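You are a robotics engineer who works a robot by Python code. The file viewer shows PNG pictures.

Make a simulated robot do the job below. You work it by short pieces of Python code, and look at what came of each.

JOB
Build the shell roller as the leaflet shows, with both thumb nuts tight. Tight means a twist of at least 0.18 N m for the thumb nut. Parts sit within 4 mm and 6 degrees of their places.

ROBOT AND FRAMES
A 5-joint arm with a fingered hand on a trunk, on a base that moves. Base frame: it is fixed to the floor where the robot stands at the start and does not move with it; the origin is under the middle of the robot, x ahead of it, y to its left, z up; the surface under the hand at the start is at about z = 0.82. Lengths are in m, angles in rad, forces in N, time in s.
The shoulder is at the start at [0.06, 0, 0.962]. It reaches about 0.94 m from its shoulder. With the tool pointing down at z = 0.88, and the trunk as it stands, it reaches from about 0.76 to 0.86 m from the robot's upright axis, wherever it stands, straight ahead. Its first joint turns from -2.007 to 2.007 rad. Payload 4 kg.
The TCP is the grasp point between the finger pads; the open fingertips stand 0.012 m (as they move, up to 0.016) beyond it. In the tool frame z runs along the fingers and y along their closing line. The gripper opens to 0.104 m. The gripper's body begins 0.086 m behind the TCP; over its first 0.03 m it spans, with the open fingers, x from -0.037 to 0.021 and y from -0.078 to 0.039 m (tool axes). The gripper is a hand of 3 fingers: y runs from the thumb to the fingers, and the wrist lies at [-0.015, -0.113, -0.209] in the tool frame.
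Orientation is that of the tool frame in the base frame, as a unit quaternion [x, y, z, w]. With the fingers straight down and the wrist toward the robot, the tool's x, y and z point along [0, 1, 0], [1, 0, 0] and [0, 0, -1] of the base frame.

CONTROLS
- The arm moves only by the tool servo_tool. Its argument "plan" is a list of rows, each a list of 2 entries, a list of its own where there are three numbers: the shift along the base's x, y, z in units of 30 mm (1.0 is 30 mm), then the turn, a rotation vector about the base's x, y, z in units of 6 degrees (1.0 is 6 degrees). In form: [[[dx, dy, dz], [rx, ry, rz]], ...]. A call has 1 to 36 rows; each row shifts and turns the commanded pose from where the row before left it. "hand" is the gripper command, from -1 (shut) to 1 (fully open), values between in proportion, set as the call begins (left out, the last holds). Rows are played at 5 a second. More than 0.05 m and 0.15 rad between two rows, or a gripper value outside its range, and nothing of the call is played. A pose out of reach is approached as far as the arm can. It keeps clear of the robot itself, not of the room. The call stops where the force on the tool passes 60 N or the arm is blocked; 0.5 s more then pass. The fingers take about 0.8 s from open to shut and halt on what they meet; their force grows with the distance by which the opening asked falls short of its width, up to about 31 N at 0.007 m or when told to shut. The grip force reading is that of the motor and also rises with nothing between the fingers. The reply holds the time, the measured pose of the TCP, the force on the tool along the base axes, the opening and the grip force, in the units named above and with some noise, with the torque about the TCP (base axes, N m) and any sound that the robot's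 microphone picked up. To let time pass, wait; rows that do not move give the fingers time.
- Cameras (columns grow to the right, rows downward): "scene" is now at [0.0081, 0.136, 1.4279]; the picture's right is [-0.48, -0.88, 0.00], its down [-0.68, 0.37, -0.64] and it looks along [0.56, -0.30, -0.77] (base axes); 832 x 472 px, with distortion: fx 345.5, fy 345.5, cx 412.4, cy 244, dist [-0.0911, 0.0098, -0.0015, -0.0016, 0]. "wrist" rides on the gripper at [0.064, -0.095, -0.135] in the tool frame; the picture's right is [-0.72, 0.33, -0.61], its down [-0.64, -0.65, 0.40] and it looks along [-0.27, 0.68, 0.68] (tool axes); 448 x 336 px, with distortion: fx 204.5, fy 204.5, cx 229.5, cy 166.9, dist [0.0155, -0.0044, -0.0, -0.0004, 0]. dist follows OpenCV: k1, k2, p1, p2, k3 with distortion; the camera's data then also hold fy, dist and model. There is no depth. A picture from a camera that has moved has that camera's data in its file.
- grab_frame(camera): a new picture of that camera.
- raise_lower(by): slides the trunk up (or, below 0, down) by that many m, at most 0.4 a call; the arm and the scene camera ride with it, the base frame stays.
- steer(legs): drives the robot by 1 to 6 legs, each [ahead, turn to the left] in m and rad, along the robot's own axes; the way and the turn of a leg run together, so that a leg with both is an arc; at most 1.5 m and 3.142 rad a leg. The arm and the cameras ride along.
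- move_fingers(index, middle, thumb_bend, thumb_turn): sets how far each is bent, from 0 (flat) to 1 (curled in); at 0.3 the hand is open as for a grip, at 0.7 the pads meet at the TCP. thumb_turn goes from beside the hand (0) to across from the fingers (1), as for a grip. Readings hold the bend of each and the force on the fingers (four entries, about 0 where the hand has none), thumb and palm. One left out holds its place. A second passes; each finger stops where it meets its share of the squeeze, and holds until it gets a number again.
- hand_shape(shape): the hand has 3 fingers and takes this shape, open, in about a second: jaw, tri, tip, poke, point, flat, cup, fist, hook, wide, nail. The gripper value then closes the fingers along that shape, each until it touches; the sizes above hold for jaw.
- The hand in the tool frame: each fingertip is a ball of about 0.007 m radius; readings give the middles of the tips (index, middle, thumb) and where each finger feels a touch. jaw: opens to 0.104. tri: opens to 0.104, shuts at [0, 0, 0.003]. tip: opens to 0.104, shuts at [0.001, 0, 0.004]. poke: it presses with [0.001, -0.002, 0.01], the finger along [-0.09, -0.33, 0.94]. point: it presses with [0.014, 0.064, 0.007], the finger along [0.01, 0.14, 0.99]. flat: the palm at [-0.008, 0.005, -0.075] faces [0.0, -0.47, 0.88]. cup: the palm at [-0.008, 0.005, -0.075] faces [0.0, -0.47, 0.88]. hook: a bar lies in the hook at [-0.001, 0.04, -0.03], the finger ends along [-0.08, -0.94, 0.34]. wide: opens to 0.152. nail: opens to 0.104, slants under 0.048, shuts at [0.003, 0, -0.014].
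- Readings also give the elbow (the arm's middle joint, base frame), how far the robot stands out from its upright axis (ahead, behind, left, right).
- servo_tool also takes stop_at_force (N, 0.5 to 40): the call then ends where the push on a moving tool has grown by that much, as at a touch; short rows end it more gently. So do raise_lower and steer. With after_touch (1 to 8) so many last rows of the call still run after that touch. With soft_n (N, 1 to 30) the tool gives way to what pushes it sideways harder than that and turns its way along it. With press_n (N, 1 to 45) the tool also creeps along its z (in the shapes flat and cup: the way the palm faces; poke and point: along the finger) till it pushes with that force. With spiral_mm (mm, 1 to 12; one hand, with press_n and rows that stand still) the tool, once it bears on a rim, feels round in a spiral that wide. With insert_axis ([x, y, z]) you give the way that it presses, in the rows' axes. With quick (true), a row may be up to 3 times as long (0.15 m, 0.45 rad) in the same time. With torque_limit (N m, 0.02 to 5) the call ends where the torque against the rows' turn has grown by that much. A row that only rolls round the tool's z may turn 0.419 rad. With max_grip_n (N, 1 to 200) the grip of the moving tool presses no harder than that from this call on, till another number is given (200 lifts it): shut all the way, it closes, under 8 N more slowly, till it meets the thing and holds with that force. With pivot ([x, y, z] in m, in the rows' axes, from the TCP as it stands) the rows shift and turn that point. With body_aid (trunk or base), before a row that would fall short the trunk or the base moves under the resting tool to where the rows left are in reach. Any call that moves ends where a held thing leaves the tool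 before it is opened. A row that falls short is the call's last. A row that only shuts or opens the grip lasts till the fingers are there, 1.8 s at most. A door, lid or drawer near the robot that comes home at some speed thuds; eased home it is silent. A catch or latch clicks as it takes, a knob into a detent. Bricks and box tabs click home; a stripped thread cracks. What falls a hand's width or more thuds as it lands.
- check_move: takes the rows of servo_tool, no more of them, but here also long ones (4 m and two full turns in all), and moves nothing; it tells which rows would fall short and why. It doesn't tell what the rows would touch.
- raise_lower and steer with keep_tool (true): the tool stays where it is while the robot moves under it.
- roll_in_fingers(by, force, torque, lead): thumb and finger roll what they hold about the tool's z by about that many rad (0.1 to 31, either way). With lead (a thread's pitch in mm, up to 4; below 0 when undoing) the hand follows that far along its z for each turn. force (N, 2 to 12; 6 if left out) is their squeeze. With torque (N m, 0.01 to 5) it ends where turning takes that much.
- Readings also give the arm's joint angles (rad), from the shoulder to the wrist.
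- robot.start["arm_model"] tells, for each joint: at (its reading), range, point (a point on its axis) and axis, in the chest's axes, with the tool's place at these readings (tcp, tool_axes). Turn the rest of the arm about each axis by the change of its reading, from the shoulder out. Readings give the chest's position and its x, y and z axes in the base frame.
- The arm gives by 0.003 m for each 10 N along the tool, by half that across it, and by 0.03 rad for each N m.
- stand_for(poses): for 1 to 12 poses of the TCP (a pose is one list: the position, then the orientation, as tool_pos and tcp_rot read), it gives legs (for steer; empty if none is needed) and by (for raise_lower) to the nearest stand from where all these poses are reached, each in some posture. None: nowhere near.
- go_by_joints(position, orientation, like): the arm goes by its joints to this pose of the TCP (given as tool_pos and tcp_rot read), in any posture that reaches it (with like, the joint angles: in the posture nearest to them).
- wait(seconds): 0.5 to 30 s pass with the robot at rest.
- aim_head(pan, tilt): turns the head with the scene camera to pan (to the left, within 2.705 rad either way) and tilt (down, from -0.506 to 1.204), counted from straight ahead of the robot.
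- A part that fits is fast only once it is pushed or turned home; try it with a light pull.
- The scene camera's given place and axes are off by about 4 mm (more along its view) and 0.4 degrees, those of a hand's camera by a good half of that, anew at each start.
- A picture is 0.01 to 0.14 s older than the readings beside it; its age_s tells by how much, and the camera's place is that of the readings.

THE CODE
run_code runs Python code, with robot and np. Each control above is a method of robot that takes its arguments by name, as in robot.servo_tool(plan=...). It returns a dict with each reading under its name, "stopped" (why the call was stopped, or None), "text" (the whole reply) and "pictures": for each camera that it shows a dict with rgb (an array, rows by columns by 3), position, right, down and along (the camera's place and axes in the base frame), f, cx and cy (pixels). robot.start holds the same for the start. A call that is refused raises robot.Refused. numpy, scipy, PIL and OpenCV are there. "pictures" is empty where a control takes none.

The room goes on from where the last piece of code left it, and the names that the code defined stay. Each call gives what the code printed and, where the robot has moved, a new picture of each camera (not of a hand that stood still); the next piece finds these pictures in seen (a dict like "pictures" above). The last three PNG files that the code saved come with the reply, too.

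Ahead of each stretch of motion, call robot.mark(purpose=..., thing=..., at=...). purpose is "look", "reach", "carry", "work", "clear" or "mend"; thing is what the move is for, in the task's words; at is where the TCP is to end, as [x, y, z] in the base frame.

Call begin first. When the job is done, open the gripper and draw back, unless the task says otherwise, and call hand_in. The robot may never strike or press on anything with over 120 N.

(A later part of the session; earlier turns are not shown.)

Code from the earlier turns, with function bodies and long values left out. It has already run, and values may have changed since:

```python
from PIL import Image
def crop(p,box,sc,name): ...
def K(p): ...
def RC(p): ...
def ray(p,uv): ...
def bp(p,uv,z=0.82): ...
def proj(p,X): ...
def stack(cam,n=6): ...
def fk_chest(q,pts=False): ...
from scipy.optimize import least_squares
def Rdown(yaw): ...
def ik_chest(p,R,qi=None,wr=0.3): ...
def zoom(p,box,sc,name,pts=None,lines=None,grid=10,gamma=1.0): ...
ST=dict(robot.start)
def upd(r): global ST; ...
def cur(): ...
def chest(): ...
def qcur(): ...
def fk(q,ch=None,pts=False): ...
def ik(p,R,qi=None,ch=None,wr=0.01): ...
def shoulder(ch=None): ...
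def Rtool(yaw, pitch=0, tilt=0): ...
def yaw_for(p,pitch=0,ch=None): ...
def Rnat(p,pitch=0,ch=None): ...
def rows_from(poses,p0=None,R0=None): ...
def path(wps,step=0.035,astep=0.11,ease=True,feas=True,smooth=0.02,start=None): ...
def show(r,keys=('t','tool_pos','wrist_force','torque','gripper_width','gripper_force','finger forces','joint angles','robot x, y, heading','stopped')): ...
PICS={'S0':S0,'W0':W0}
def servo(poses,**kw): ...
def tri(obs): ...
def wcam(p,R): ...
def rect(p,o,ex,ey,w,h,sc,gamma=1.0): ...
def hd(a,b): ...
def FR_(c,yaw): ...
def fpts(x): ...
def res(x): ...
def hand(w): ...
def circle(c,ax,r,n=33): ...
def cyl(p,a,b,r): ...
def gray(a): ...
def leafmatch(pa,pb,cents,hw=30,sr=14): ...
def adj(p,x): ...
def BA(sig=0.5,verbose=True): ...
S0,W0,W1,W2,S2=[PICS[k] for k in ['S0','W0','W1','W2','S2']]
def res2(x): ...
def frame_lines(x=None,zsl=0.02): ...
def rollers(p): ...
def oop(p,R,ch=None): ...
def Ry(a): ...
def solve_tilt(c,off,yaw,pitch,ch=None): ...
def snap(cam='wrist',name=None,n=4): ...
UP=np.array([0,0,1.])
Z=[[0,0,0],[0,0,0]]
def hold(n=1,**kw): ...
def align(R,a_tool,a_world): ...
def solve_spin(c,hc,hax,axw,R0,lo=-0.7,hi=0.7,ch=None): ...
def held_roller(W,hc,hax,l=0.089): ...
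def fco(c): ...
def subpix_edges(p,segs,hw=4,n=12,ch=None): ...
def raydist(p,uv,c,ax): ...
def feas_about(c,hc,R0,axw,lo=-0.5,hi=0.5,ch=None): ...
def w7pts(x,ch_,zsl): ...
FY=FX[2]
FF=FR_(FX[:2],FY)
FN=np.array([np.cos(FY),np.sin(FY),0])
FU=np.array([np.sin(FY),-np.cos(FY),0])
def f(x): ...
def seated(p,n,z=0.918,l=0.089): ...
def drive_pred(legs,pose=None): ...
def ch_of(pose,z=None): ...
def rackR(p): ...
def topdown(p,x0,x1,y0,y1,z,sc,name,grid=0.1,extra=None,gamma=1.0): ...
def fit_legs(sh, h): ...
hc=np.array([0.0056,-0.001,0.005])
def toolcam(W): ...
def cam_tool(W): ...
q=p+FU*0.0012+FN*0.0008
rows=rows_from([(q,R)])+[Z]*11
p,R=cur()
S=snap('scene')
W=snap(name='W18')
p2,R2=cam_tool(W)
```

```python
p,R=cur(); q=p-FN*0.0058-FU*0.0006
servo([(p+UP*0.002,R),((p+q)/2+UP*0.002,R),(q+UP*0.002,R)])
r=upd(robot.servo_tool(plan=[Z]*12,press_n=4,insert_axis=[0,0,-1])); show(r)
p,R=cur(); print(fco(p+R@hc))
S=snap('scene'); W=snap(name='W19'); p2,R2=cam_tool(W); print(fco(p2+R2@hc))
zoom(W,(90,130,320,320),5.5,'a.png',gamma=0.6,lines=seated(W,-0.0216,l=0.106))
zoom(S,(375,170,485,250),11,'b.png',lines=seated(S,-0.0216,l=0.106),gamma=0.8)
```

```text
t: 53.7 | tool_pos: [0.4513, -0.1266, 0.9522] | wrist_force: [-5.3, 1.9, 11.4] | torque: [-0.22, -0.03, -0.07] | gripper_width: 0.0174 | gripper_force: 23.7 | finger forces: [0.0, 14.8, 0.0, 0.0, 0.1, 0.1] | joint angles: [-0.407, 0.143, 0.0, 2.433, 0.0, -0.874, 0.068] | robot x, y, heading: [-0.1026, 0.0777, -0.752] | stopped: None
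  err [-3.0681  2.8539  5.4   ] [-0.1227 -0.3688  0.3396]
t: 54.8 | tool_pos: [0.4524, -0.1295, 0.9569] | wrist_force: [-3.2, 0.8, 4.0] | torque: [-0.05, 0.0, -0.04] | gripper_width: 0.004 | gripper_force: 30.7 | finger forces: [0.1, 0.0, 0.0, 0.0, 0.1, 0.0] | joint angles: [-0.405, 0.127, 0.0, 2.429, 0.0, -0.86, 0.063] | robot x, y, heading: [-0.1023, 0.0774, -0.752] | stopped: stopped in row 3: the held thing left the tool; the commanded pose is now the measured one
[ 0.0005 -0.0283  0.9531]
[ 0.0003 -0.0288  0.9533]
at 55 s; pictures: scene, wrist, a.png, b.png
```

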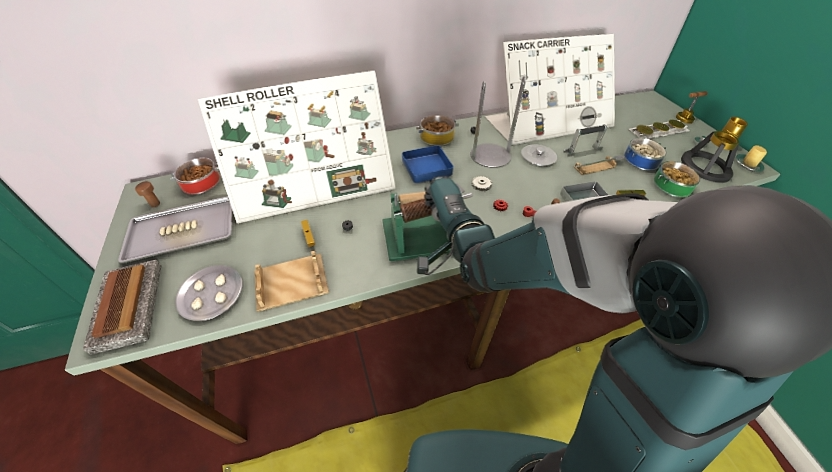

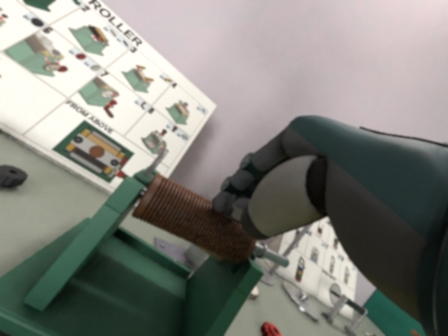

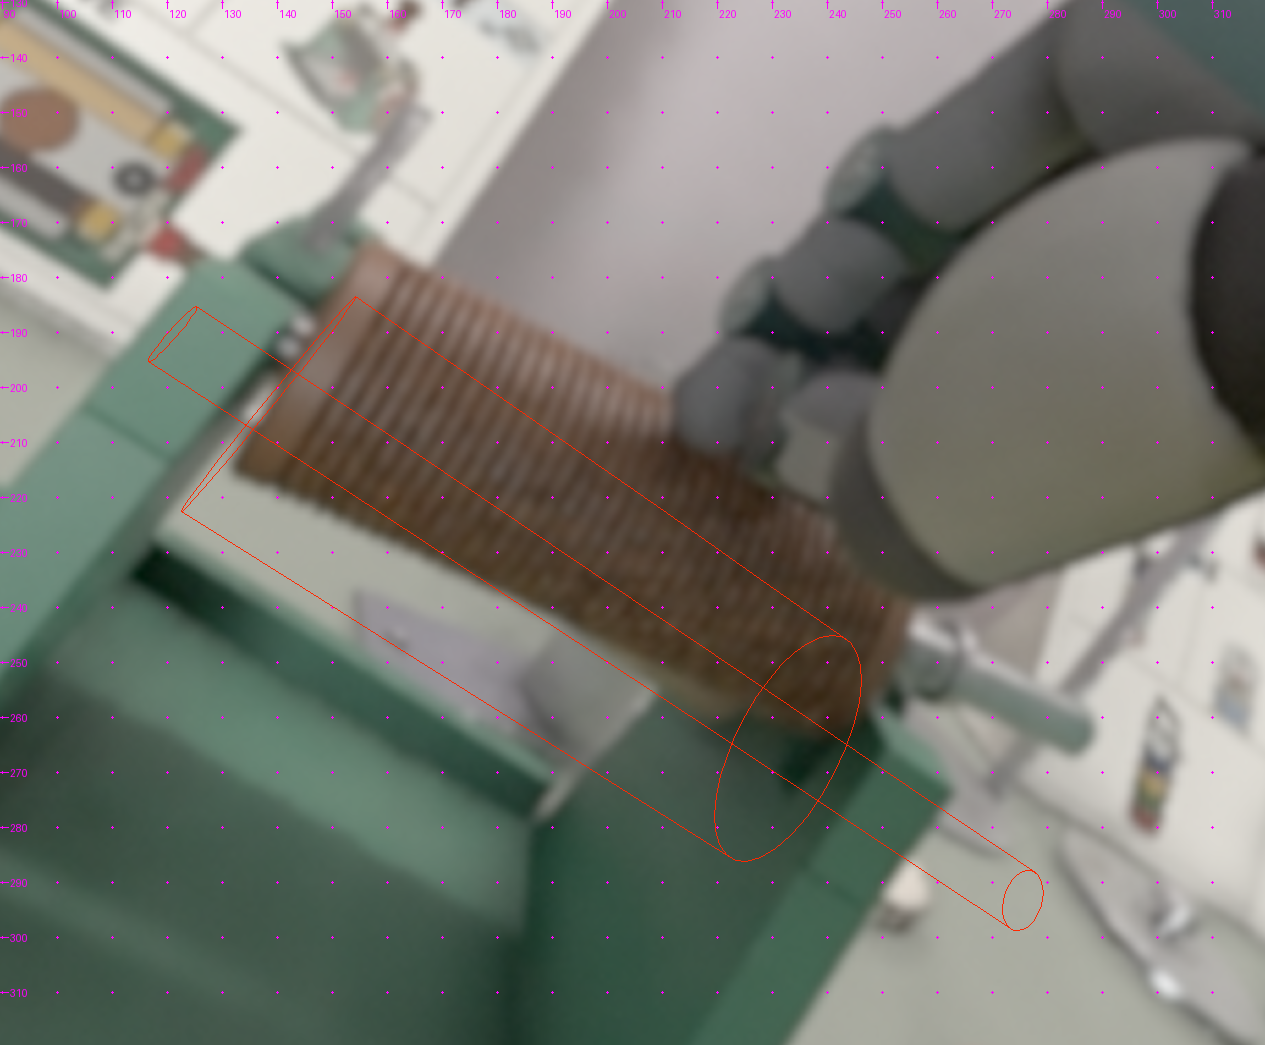

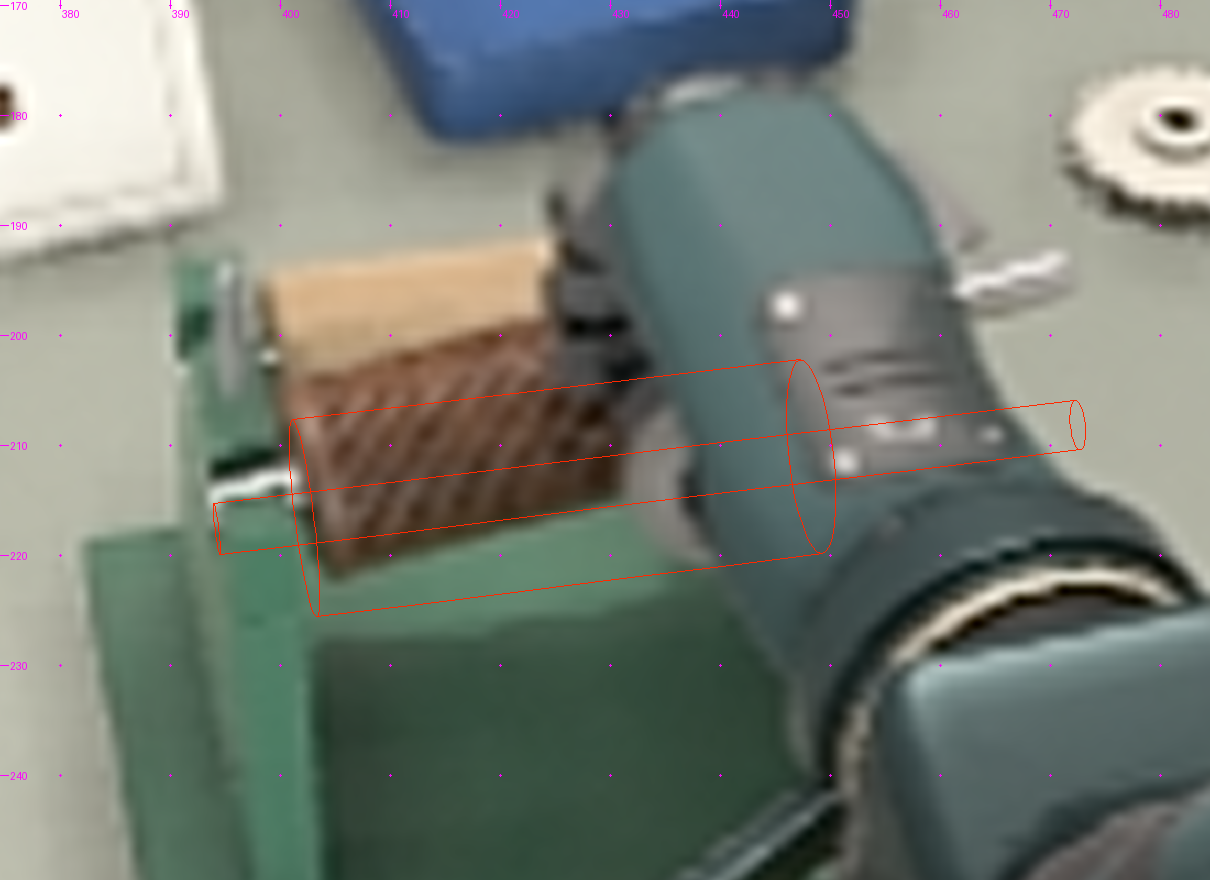

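```python
p,R=cur()
pt=FF(0.094,-0.012,0.995); Rt=Rnat(pt,np.radians(10))
robot.mark(purpose='mend',thing='ridged roller',at=pt.tolist())
ps=path([(p+UP*0.02-FN*0.008,R),(FF(0.02,-0.035,1.0),Rtool(FY,np.radians(35))),(pt,Rt)],step=0.02)
servo(ps[:3]); servo(path([(FF(0.02,-0.035,1.0),Rtool(FY,np.radians(35))),(pt,Rt)],step=0.02),hand=hand(0.036))
print(ST['fingertips'])
S=snap('scene',name='SB3',n=6); W=snap(name='W20')
zoom(W,(20,120,280,336),5,'a.png',gamma=0.7,lines=frame_lines())
zoom(S,(375,170,485,250),11,'b.png',gamma=0.8)
```

```text
t: 55.9 | tool_pos: [0.4444, -0.1351, 0.9857] | wrist_force: [0.5, 0.0, 0.8] | torque: [-0.01, -0.02, 0.01] | gripper_width: 0.0 | gripper_force: 31.2 | finger forces: [0.0, 0.0, 0.0, 0.1, 0.0, 0.0] | joint angles: [-0.391, -0.005, 0.0, 2.381, 0.0, -0.576, 0.044] | robot x, y, heading: [-0.1023, 0.0775, -0.752] | stopped: None
  err [ 0.4597 -1.276  -3.3988] [ 0.1992  0.0361 -0.0206]
t: 57.8 | tool_pos: [0.4324, -0.2161, 0.9962] | wrist_force: [0.7, 0.6, 0.5] | torque: [0.02, 0.02, 0.0] | gripper_width: 0.0359 | gripper_force: 0.1 | finger forces: [0.0, 0.1, 0.0, 0.0, 0.0, 0.0] | joint angles: [-0.25, 0.084, 0.0, 1.922, 0.0, 0.319, 0.003] | robot x, y, heading: [-0.1023, 0.0775, -0.752] | stopped: None
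  err [-0.8882  0.8045  1.2   ] [ 0.348   0.1039 -0.0605]
[[0.0063, 0.0249, 0.0042], [-0.0114, 0.0254, 0.0042], [-0.0005, -0.0262, 0.0033]]
at 58 s; pictures: scene, wrist, a.png, b.png
```

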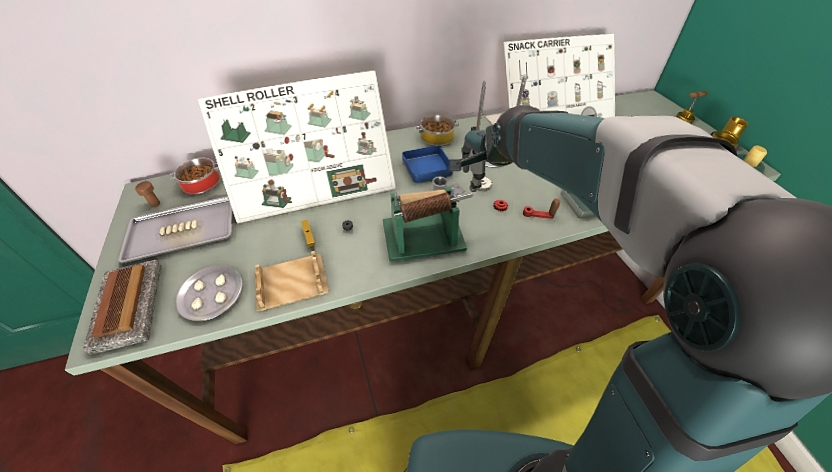

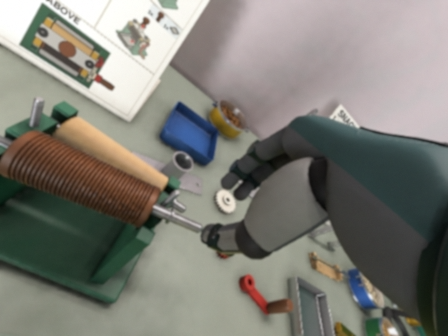

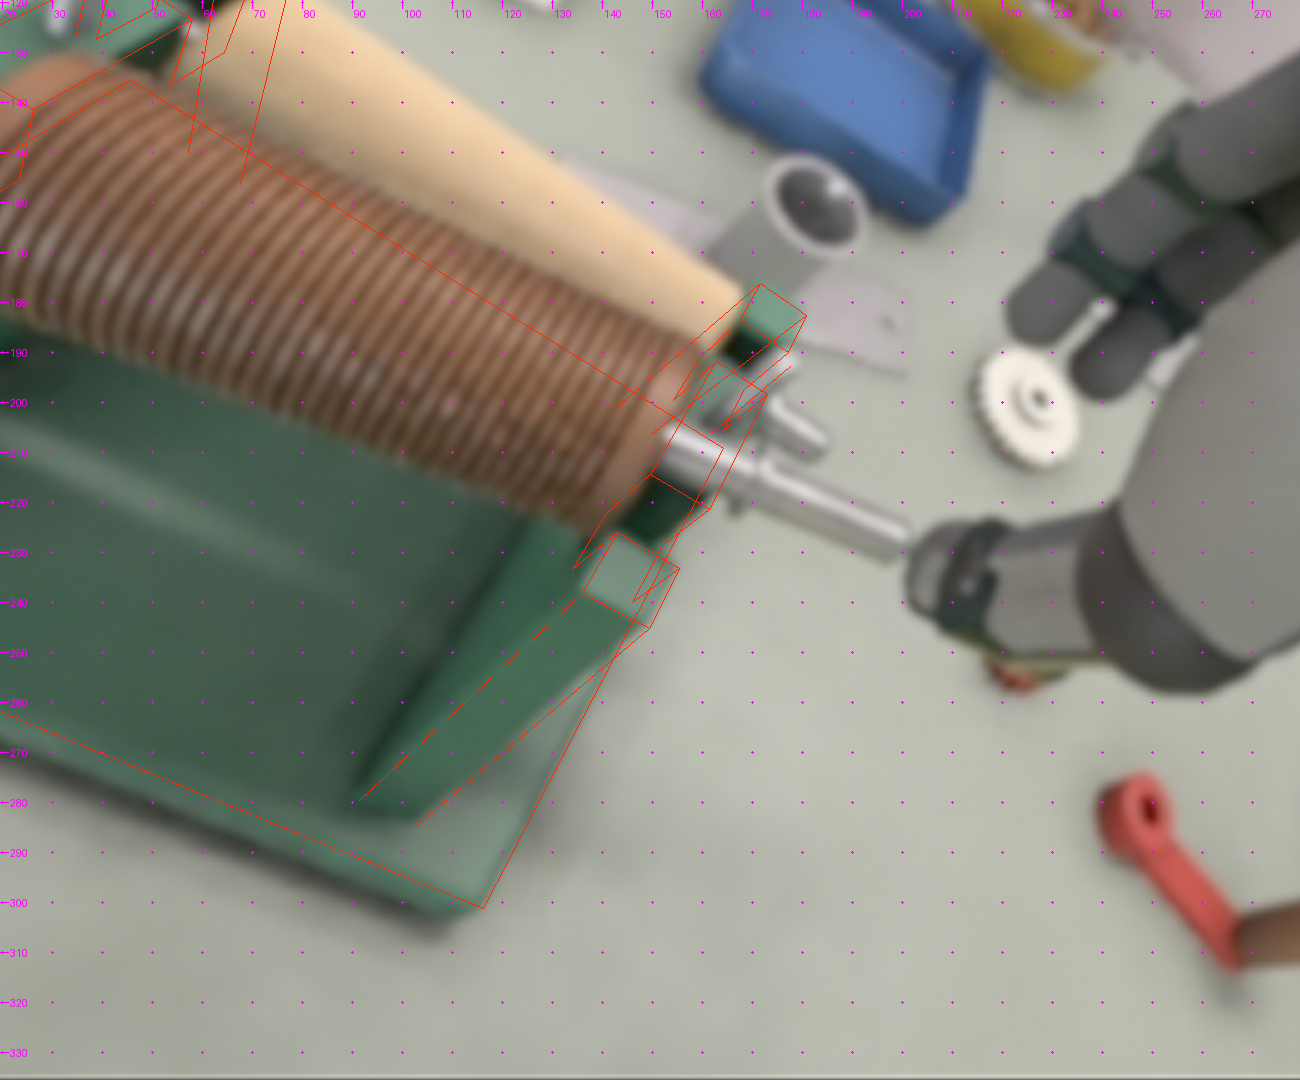

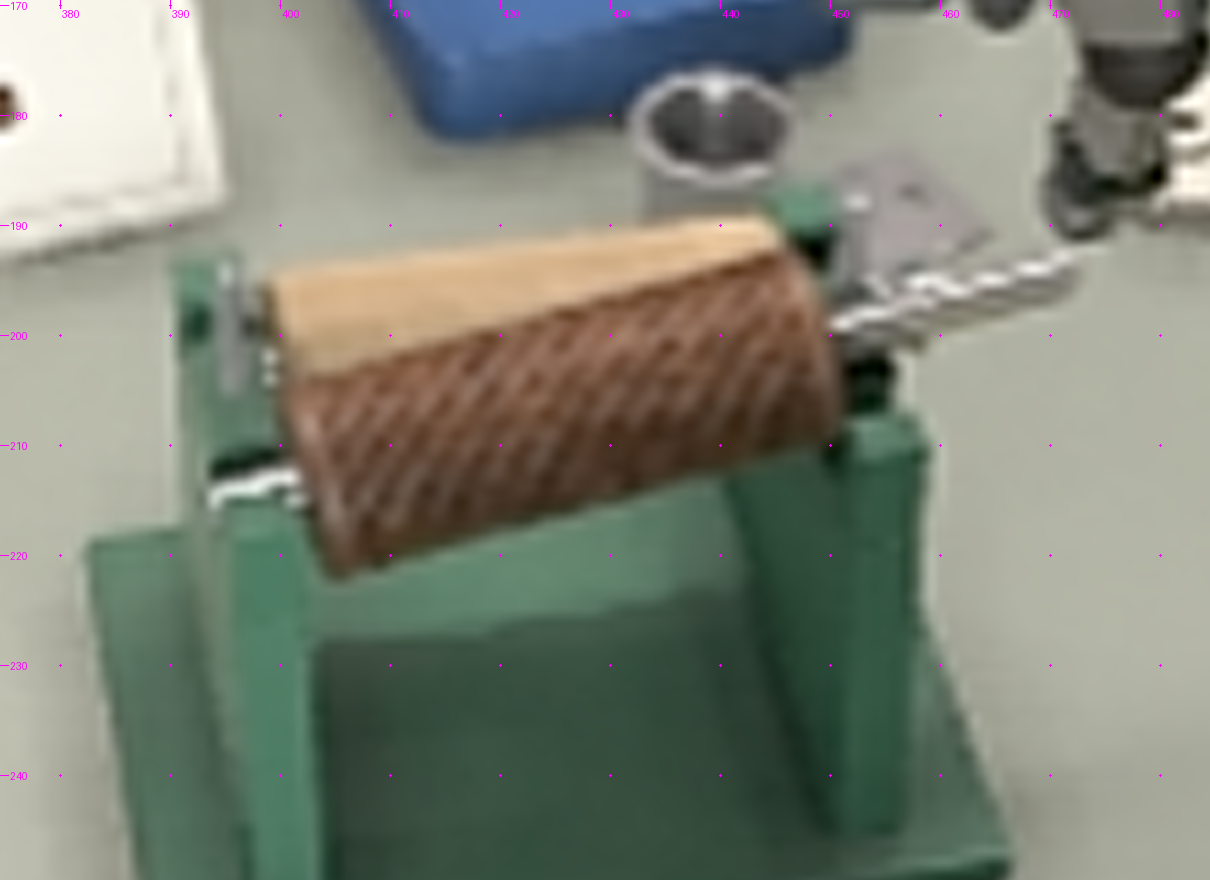

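```python
W=PICS['W20']; S=PICS['SB3']; W19=PICS['W19']
E=subpix_edges(W,[((50,133.5),(150,185)),((25,183),(130,222))],hw=4,n=8); ES=subpix_edges(S,[((405,203.5),(440,194.2)),((408,221.3),(440,212))],hw=2.5,n=6)
E19=subpix_edges(W19,[((170,180.5),(205,199)),((140,218),(200,245))],hw=3,n=6)
def f(x):
    c=FF(x[0],x[1],x[2]); ax=FU+x[3]*FN+x[4]*UP; ax/=np.linalg.norm(ax); rr=x[5]
    r=[(abs(raydist(W,e,c,ax))-rr)*1e3/0.7 for e in E]+[(abs(raydist(S,e,c,ax))-rr)*1e3/1.5 for e in ES]+[(abs(raydist(W19,e,c,ax))-rr)*1e3/1 for e in E19]
    r+=[(proj(W,c+ax*x[6])-(199.5,228.8))/1,(proj(S,c+ax*x[6])-(471.3,194.8))/0.7,(proj(W19,c+ax*x[6])-(286,262.5))/1.5,(proj(S,c-ax*0.068)-(393.7,215))/1,(proj(W19,c-ax*0.052)-(144,195))/1.5,(proj(W,c+ax*x[7])-(170,214))/1]
    return np.concatenate(r)
r=least_squares(f,[0,-0.017,0.935,0.07,0.09,0.019,0.106,0.071],x_scale=0.001,loss='soft_l1'); print(r.x,np.round(r.fun,1))
x=r.x; c=FF(*x[:3]); ax=FU+x[3]*FN+x[4]*UP; ax/=np.linalg.norm(ax); print([fco(c+ax*s) for s in (-0.061,-0.052,0.052,0.061,x[7],0.094,x[6])])
def rl(p): return cyl(p,c-ax*0.068,c+ax*x[6],0.005)+cyl(p,c-ax*0.052,c+ax*0.052,x[5])+[circle(c+ax*x[7],ax,0.0075)]
zoom(W,(0,95,220,260),6,'a.png',gamma=0.7,lines=rl(W)+frame_lines())
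zoom(W,(125,170,215,250),13,'b.png',gamma=0.7)
```

```text
[-0.0007 -0.0151  0.9319  0.0748  0.1255  0.0199  0.106   0.0721] [ 1.   5.8  5.2  0.8 -0.6 -0.5 -0.9 -0.5  1.3  1.5  0.7 -0.4 -0.3  1.2
 -1.6 -0.  -0.9 -0.5 -0.5 -0.2 -0.2 -0.2  0.2  0.  -0.2 -0.1 -0.1 -0.4
 -0.8 -0.4  0.   0.1 -0.  -0.  -0.6 -0.4 -0.3 -0.2 -0.1  0.2  0.   0.2
  0.4 -0.1 -0.7 -0.3  0.5  0.4  0.1 -1.  -0.4  1.8]
[array([-0.061 , -0.0196,  0.9243]), array([-0.0521, -0.0189,  0.9255]), array([ 0.0508, -0.0112,  0.9384]), array([ 0.0597, -0.0106,  0.9395]), array([ 0.0707, -0.0098,  0.9409]), array([ 0.0924, -0.0081,  0.9436]), array([ 0.1042, -0.0072,  0.9451])]
at 58 s; pictures: a.png, b.png
```

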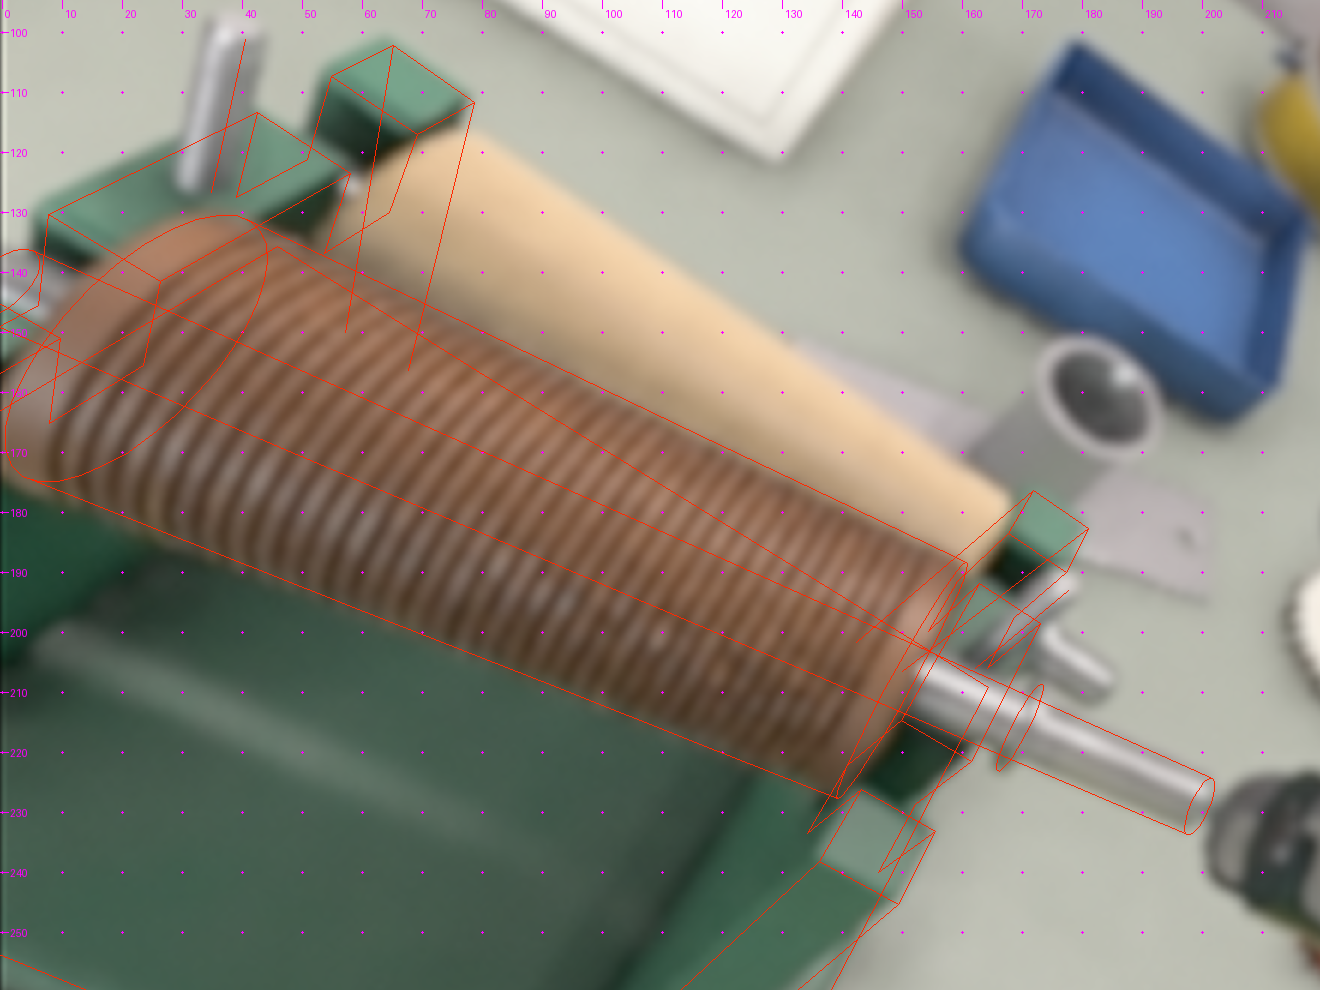

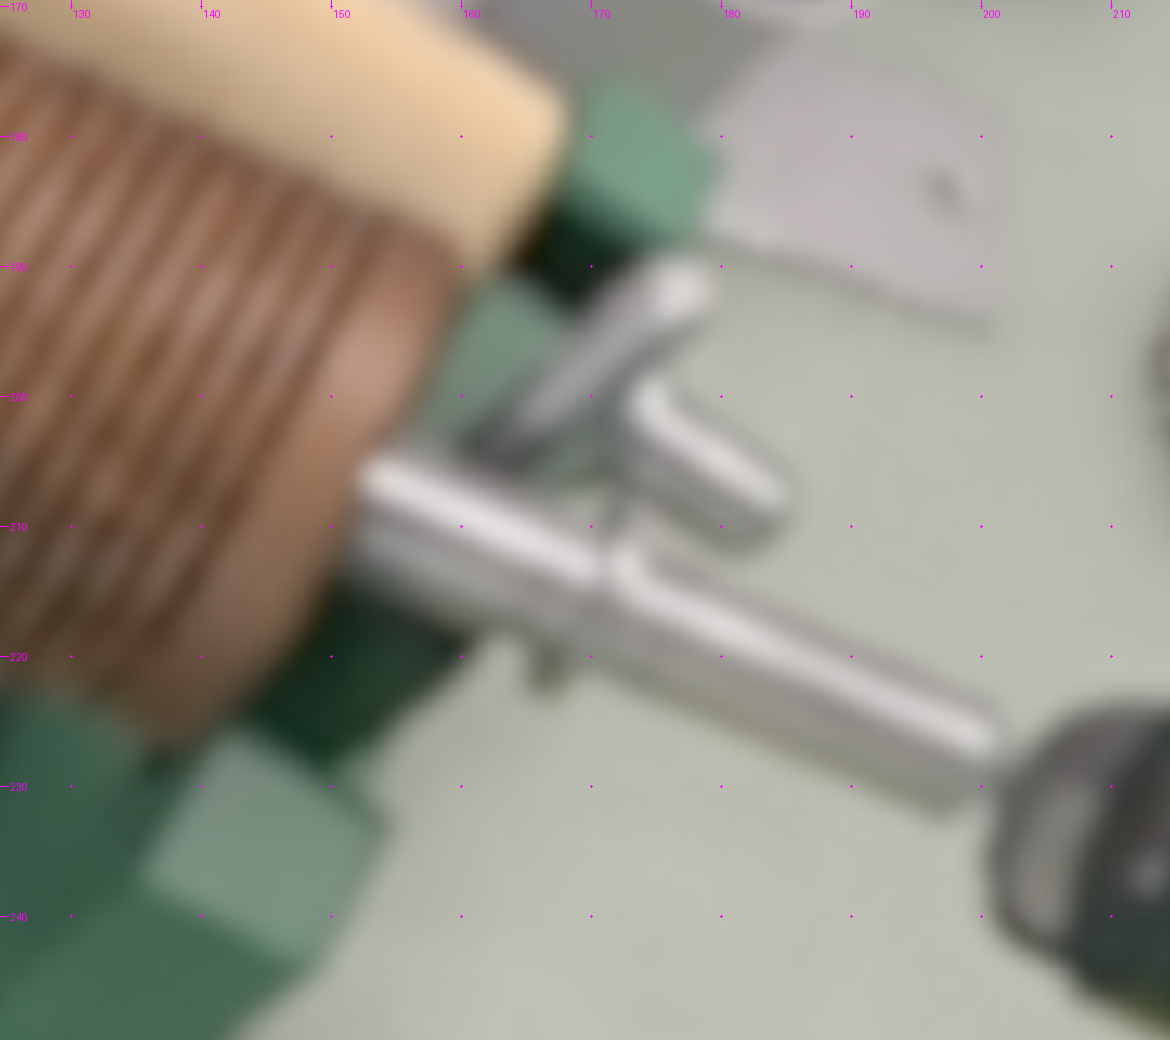

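```python
p1=FF(0.092,-0.012,0.938); p2=FF(0.092,-0.037,0.938)
robot.mark(purpose='mend',thing='ridged roller',at=p2.tolist())
servo(path([(p1,Rnat(p1,np.radians(10)))],step=0.014))
p,R=cur(); print(fco(p),[fco(p+R@np.array(t)) for t in ST['fingertips']])
if abs(np.array(ST['wrist_force'])).max()<2.5:
    servo(path([(p2,Rnat(p2,np.radians(10)))],step=0.004,ease=False),stop_at_force=8)
p,R=cur(); print(fco(p),[fco(p+R@np.array(t)) for t in ST['fingertips']])
S=snap('scene',n=5); W=snap(name='W21')
zoom(W,(20,110,280,320),5,'a.png',gamma=0.7,lines=seated(W,-0.0216,l=0.106))
zoom(S,(375,170,485,250),11,'b.png',gamma=0.8,lines=seated(S,-0.0216,l=0.106))
```

```text
t: 59.3 | tool_pos: [0.4355, -0.2153, 0.9386] | wrist_force: [-0.2, 0.7, -0.5] | torque: [-0.01, 0.02, 0.0] | gripper_width: 0.0359 | gripper_force: 0.0 | finger forces: [0.0, 0.0, 0.0, 0.0, 0.0, 0.0] | joint angles: [-0.253, 0.162, 0.0, 2.002, 0.0, 0.159, -0.007] | robot x, y, heading: [-0.1023, 0.0775, -0.752] | stopped: None
  err [ 1.3843 -0.2162  0.6   ] [-0.2382  0.3598  0.444 ]
[ 0.0916 -0.0107  0.9386] [array([0.087 , 0.015 , 0.9387]), array([0.1047, 0.0143, 0.9389]), array([ 0.0905, -0.0359,  0.9309])]
t: 61.4 | tool_pos: [0.4098, -0.2055, 0.938] | wrist_force: [0.1, -0.4, 1.4] | torque: [-0.02, -0.02, -0.01] | gripper_width: 0.0363 | gripper_force: 0.1 | finger forces: [0.0, 0.0, 0.1, 0.1, 0.0, 0.0] | joint angles: [-0.246, 0.087, 0.0, 2.103, 0.0, 0.122, 0.002] | robot x, y, heading: [-0.1023, 0.0775, -0.752] | stopped: None
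  err [-1.5562 -0.7605  0.    ] [-0.284  -0.3996 -0.0875]
[ 0.0933 -0.0381  0.938 ] [array([ 0.089 , -0.0124,  0.9384]), array([ 0.1067, -0.0133,  0.9385]), array([ 0.0919, -0.0632,  0.93  ])]
at 61 s; pictures: scene, wrist, a.png, b.png
```

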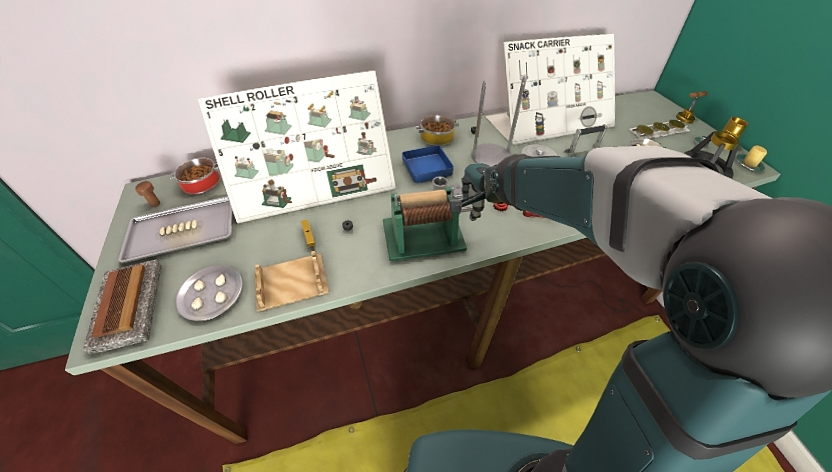

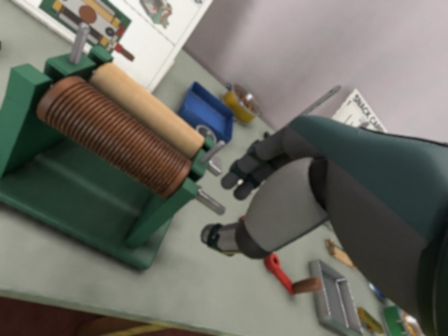

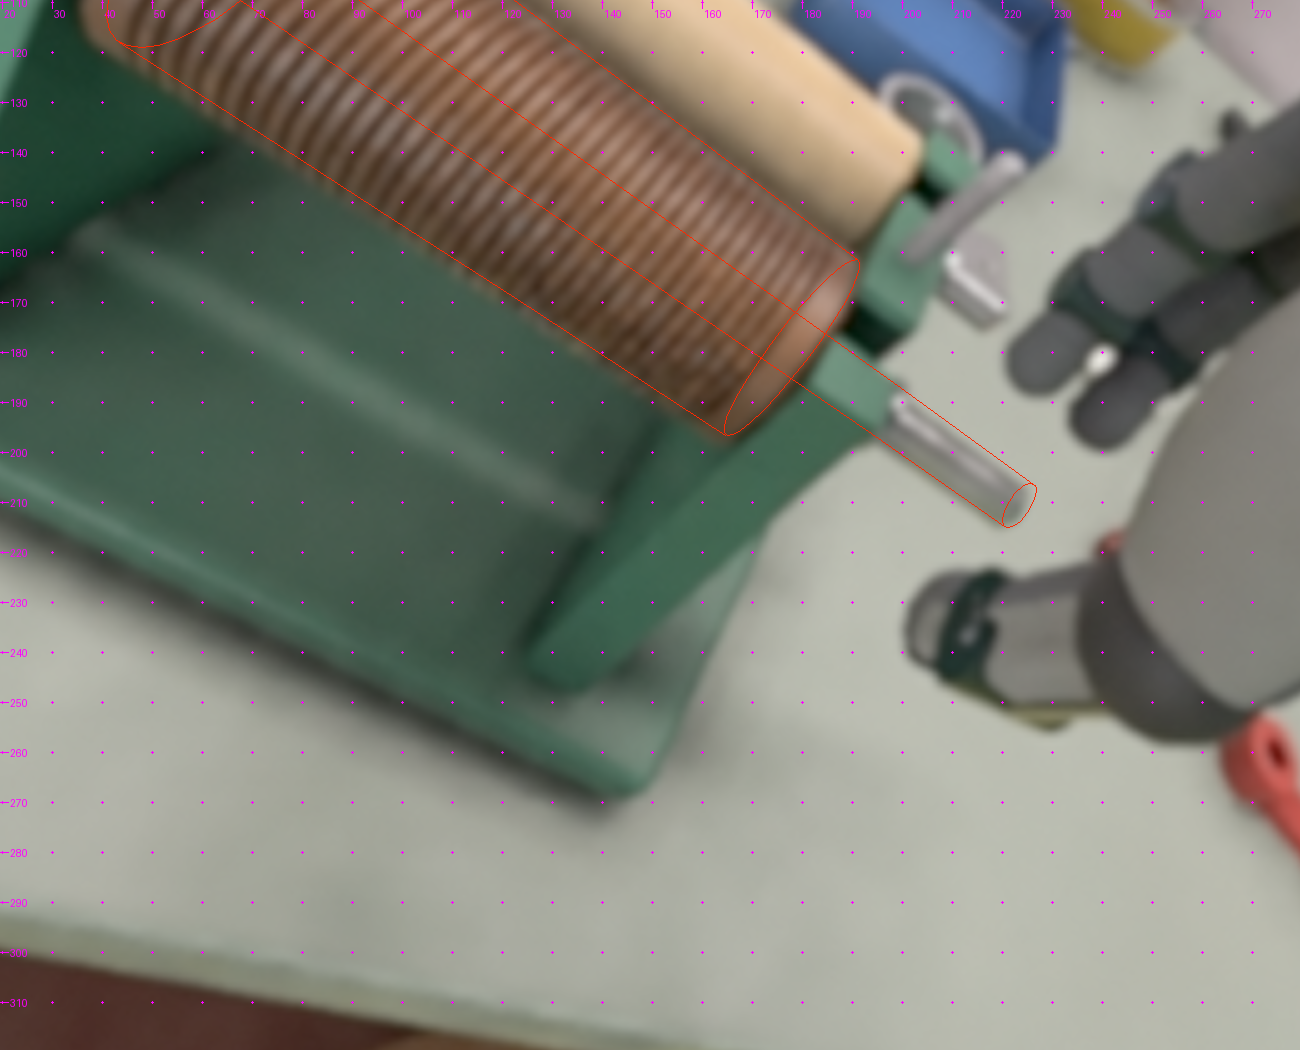

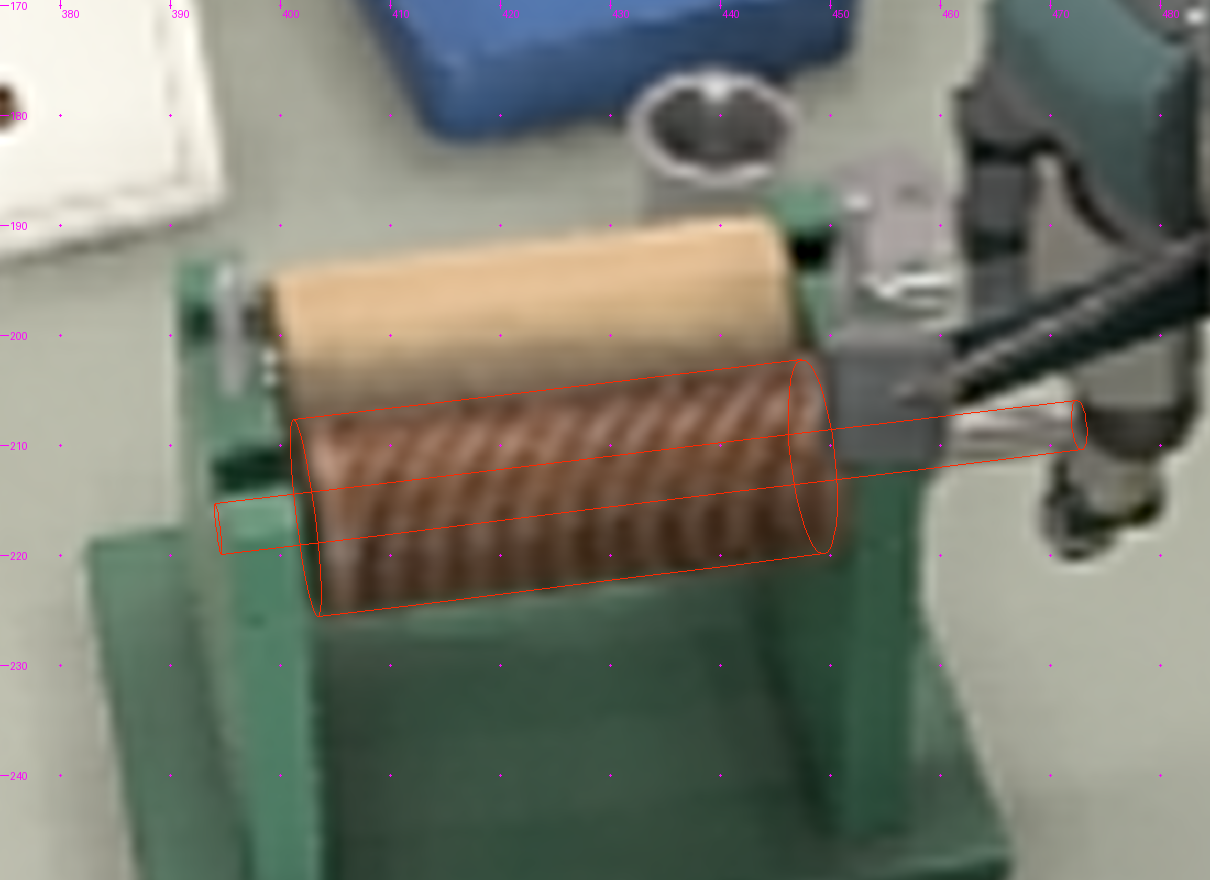

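```python
def tipl(W,tips=None,r=0.007):
    C=toolcam(W); return C,[circle(np.array(t),np.array(t)-C['position'],r) for t in (W['tips'] if tips is None else tips)]
ims=[]
for k in ['W21','W9','W19']:
    C,L=tipl(PICS[k]); zoom(C,(185,145,275,270),5,'t.png',lines=L,gamma=0.6); ims.append(np.array(Image.open('t.png')))
Image.fromarray(np.hstack(ims)).save('a.png')
W12=PICS['W12']; SB1=PICS['SB1']
zoom(W12,(175,240,245,310),12,'b.png',gamma=0.8)
h=tri([(S0,(303.6,213.4)),(W12,(212.2,272.6))]); print('cap hole',h)
zoom(SB1,(290,210,360,262),14,'c.png')
```

```text
cap hole (array([0.6379, 0.0921, 0.844 ]), [[-0.2, 0.3], [0.5, 0.0]])
at 61 s; pictures: a.png, b.png, c.png
```

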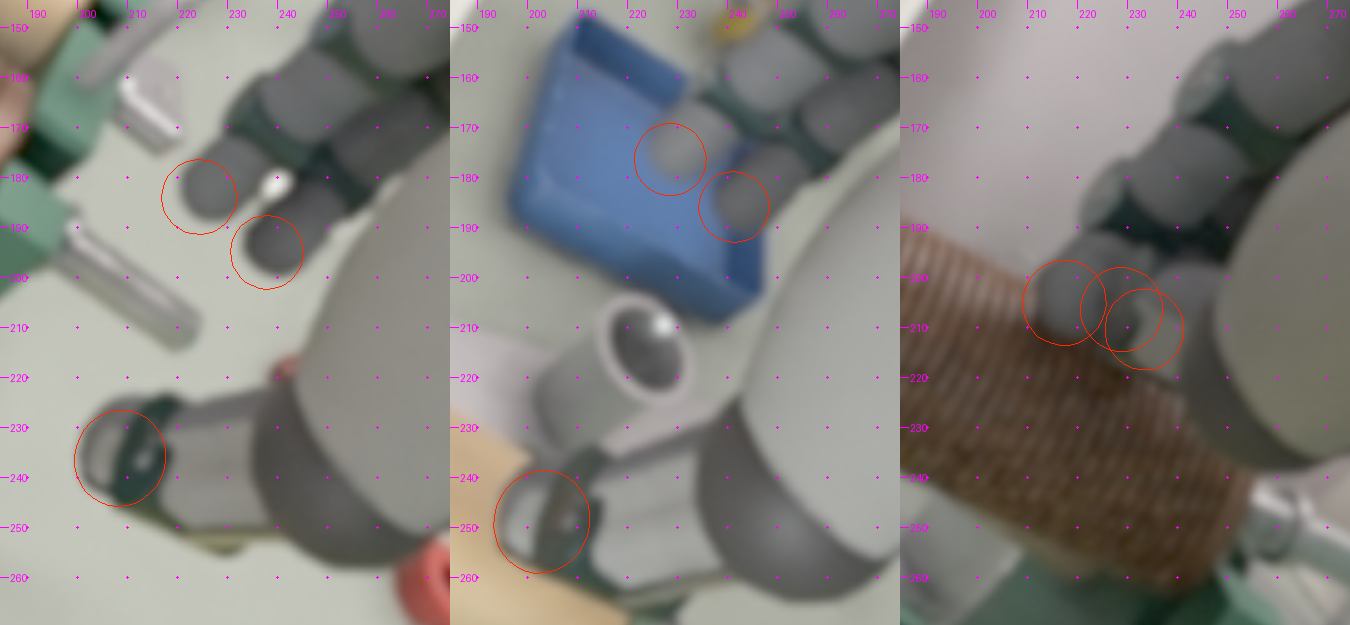

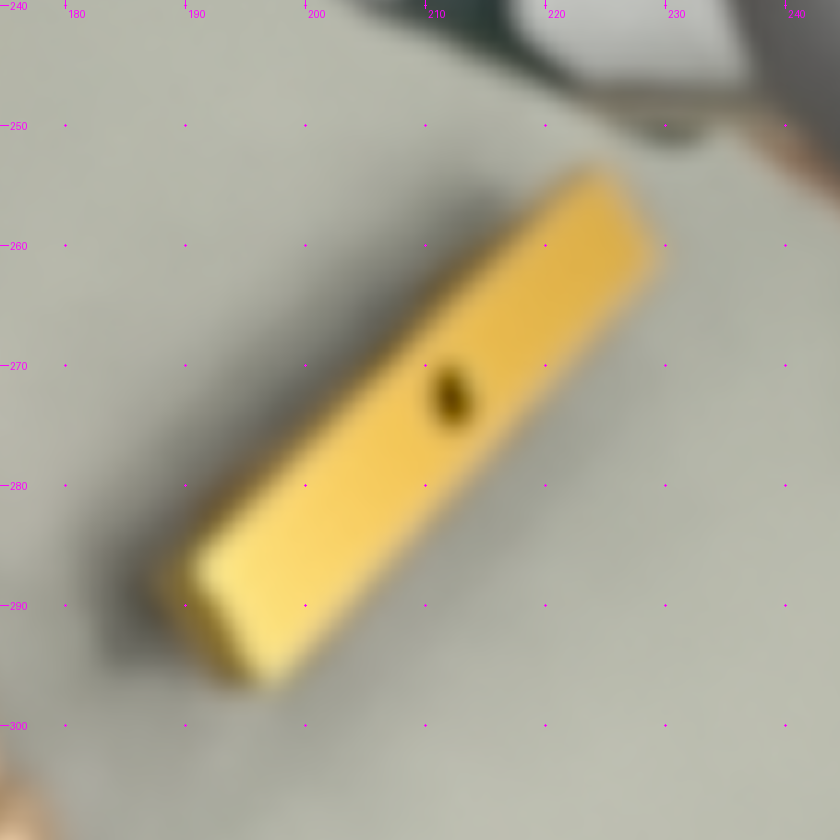

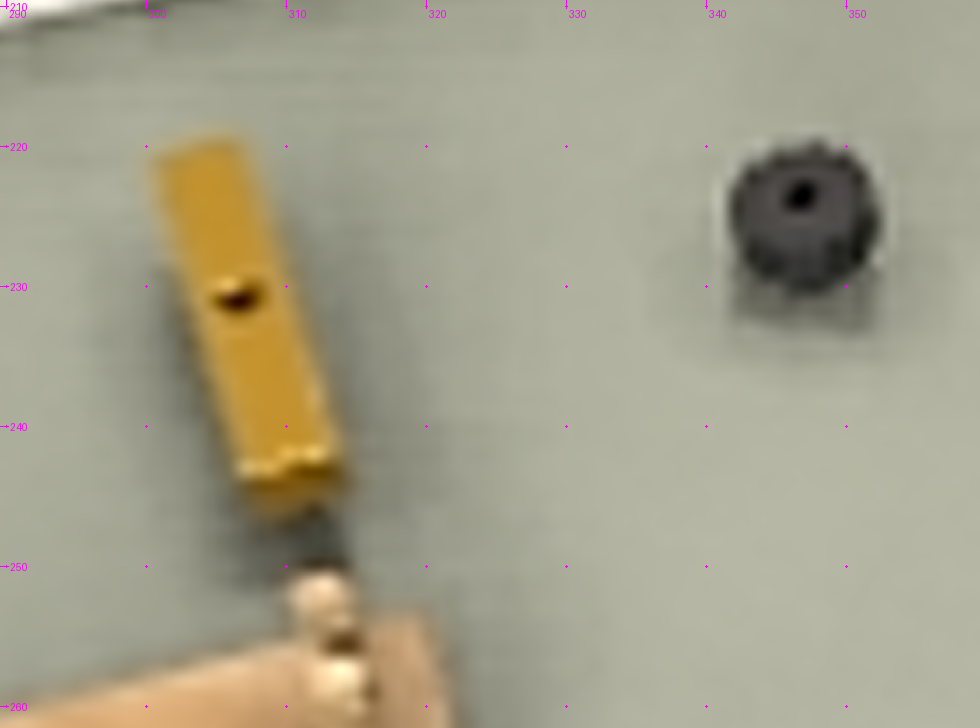

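```python
def boxpts(x):
    F=FR_(x[:2],x[3]); l,w,z=x[4]/2,x[5]/2,x[2]
    return np.array([F(-w,l,z),F(w,l,z),F(w,-l,z),F(-w,-l,z),F(0,0,z)])
obs=[(W12,[(224,252.7),(230,260.7),(197,297.5),(190,287),(212.2,272.6)],0.7),(SB1,[(300.2,220.7),(306.8,219.3),(314,242),(306.5,243.7),(306.4,230.6)],0.7),(S0,[(299,203.3),(305.7,201.8),(309,225),(301.8,226.3),(303.6,213.2)],0.7)]
r=least_squares(lambda x:np.concatenate([(proj(p,boxpts(x))-uv).ravel()/s for p,uv,s in obs]),[0.638,0.092,0.844,-0.21,0.081,0.015],x_scale=0.001); C1=r.x; print(C1,np.degrees(C1[3]),np.round(r.fun,1))
print('post',tri([(SB1,(312.7,252.2)),(S0,(305.2,233.3))]))
off=np.array([0.001,0,0.003])
c1=np.array([C1[0],C1[1],C1[2]-0.006])
pg,Rg,tl=solve_tilt(c1,off,C1[3],0); print(pg,np.degrees(tl),ik(pg,Rg))
pp,Rp,tl2=solve_tilt(FF(-0.0614,0,0.94),off,FY,0); print(np.degrees(tl2))
p,R=cur()
robot.mark(purpose='clear',thing='ridged roller',at=(p+UP*0.06).tolist())
m1=p+UP*0.062
servo(path([(m1,Rnat(m1,0.1))],step=0.025))
ph=pg+UP*0.06
robot.mark(purpose='reach',thing='first cap',at=pg.tolist())
r=upd(robot.hand_shape(shape='tip')); print(ST['fingertips'],ST['bend'],ST['gripper_width'])
m2=np.array([0.56,0.0,1.0])
servo(path([(m2,Rtool(np.radians(-10),0,tl*0.6)),(ph,Rg)]),hand=hand(0.093))
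print(ST['fingertips'],ST['bend'])
W=snap(name='W22'); S=snap('scene',name='SB4')
def capl(x): b=boxpts(x); return [np.vstack([b[:4],b[:1]]),circle(b[4],UP,0.0035)]
zoom(W,(100,130,320,330),6,'a.png',gamma=0.8,lines=capl(C1))
zoom(S,(270,160,370,270),9,'b.png')
```

```text
[ 0.6381  0.0919  0.8427 -0.1957  0.0818  0.0168] -11.213882859555504 [ 1.3 -0.2  0.2  0.6 -0.   0.1  1.2 -0.3  0.2  0.2 -0.5  0.4 -0.3 -0.3
 -0.3 -0.1  0.2  0.5  0.3  0.8 -0.6  0.2 -0.5  0.3 -0.1  0.2 -0.1  0.6
 -0.   1.1]
post (array([0.5503, 0.1092, 0.8663]), [[-0.1, -1.0], [-0.1, 1.0]])
[0.6378 0.0904 0.8394] 10.48939133727162 (array([-0.7916,  0.7195,  1.3923,  0.3622,  0.2986]), np.float64(4.141093629231503e-09), np.float64(4.82173908722297e-05))
7.929879889540577
t: 62.6 | tool_pos: [0.411, -0.2059, 0.9991] | wrist_force: [0.3, -0.7, -0.4] | torque: [-0.01, 0.0, -0.02] | gripper_width: 0.0363 | gripper_force: 0.0 | finger forces: [0.0, 0.0, 0.0, 0.0, 0.0, 0.0] | joint angles: [-0.244, 0.045, 0.0, 1.923, 0.0, 0.433, 0.007] | robot x, y, heading: [-0.1023, 0.0775, -0.752] | stopped: None
  err [ 1.2 -0.4 -0.9] [ 0.4447  0.1693 -0.0945]
[[0.0, 0.0577, 0.0031], [-0.0087, -0.0035, -0.0416], [0.0001, -0.0586, 0.0023]] [0.31, 0.9, 0.33, 0.97] 0.1024
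t: 66.9 | tool_pos: [0.6376, 0.092, 0.9015] | wrist_force: [0.3, 0.2, 0.8] | torque: [-0.06, -0.02, 0.02] | gripper_width: 0.093 | gripper_force: 0.1 | finger forces: [0.1, 0.0, 0.0, 0.0, 0.0, 0.0] | joint angles: [-0.796, 0.648, 0.0, 1.337, 0.0, 0.494, 0.297] | robot x, y, heading: [-0.1023, 0.0775, -0.752] | stopped: None
  err [-0.2341  1.5681  2.0603] [-0.1362  0.111   0.3892]
[[0.001, 0.05, 0.0046], [-0.0092, -0.0039, -0.0462], [0.0008, -0.0537, 0.0028]] [0.35, 0.93, 0.35, 0.98]
at 67 s; pictures: scene, wrist, a.png, b.png
```

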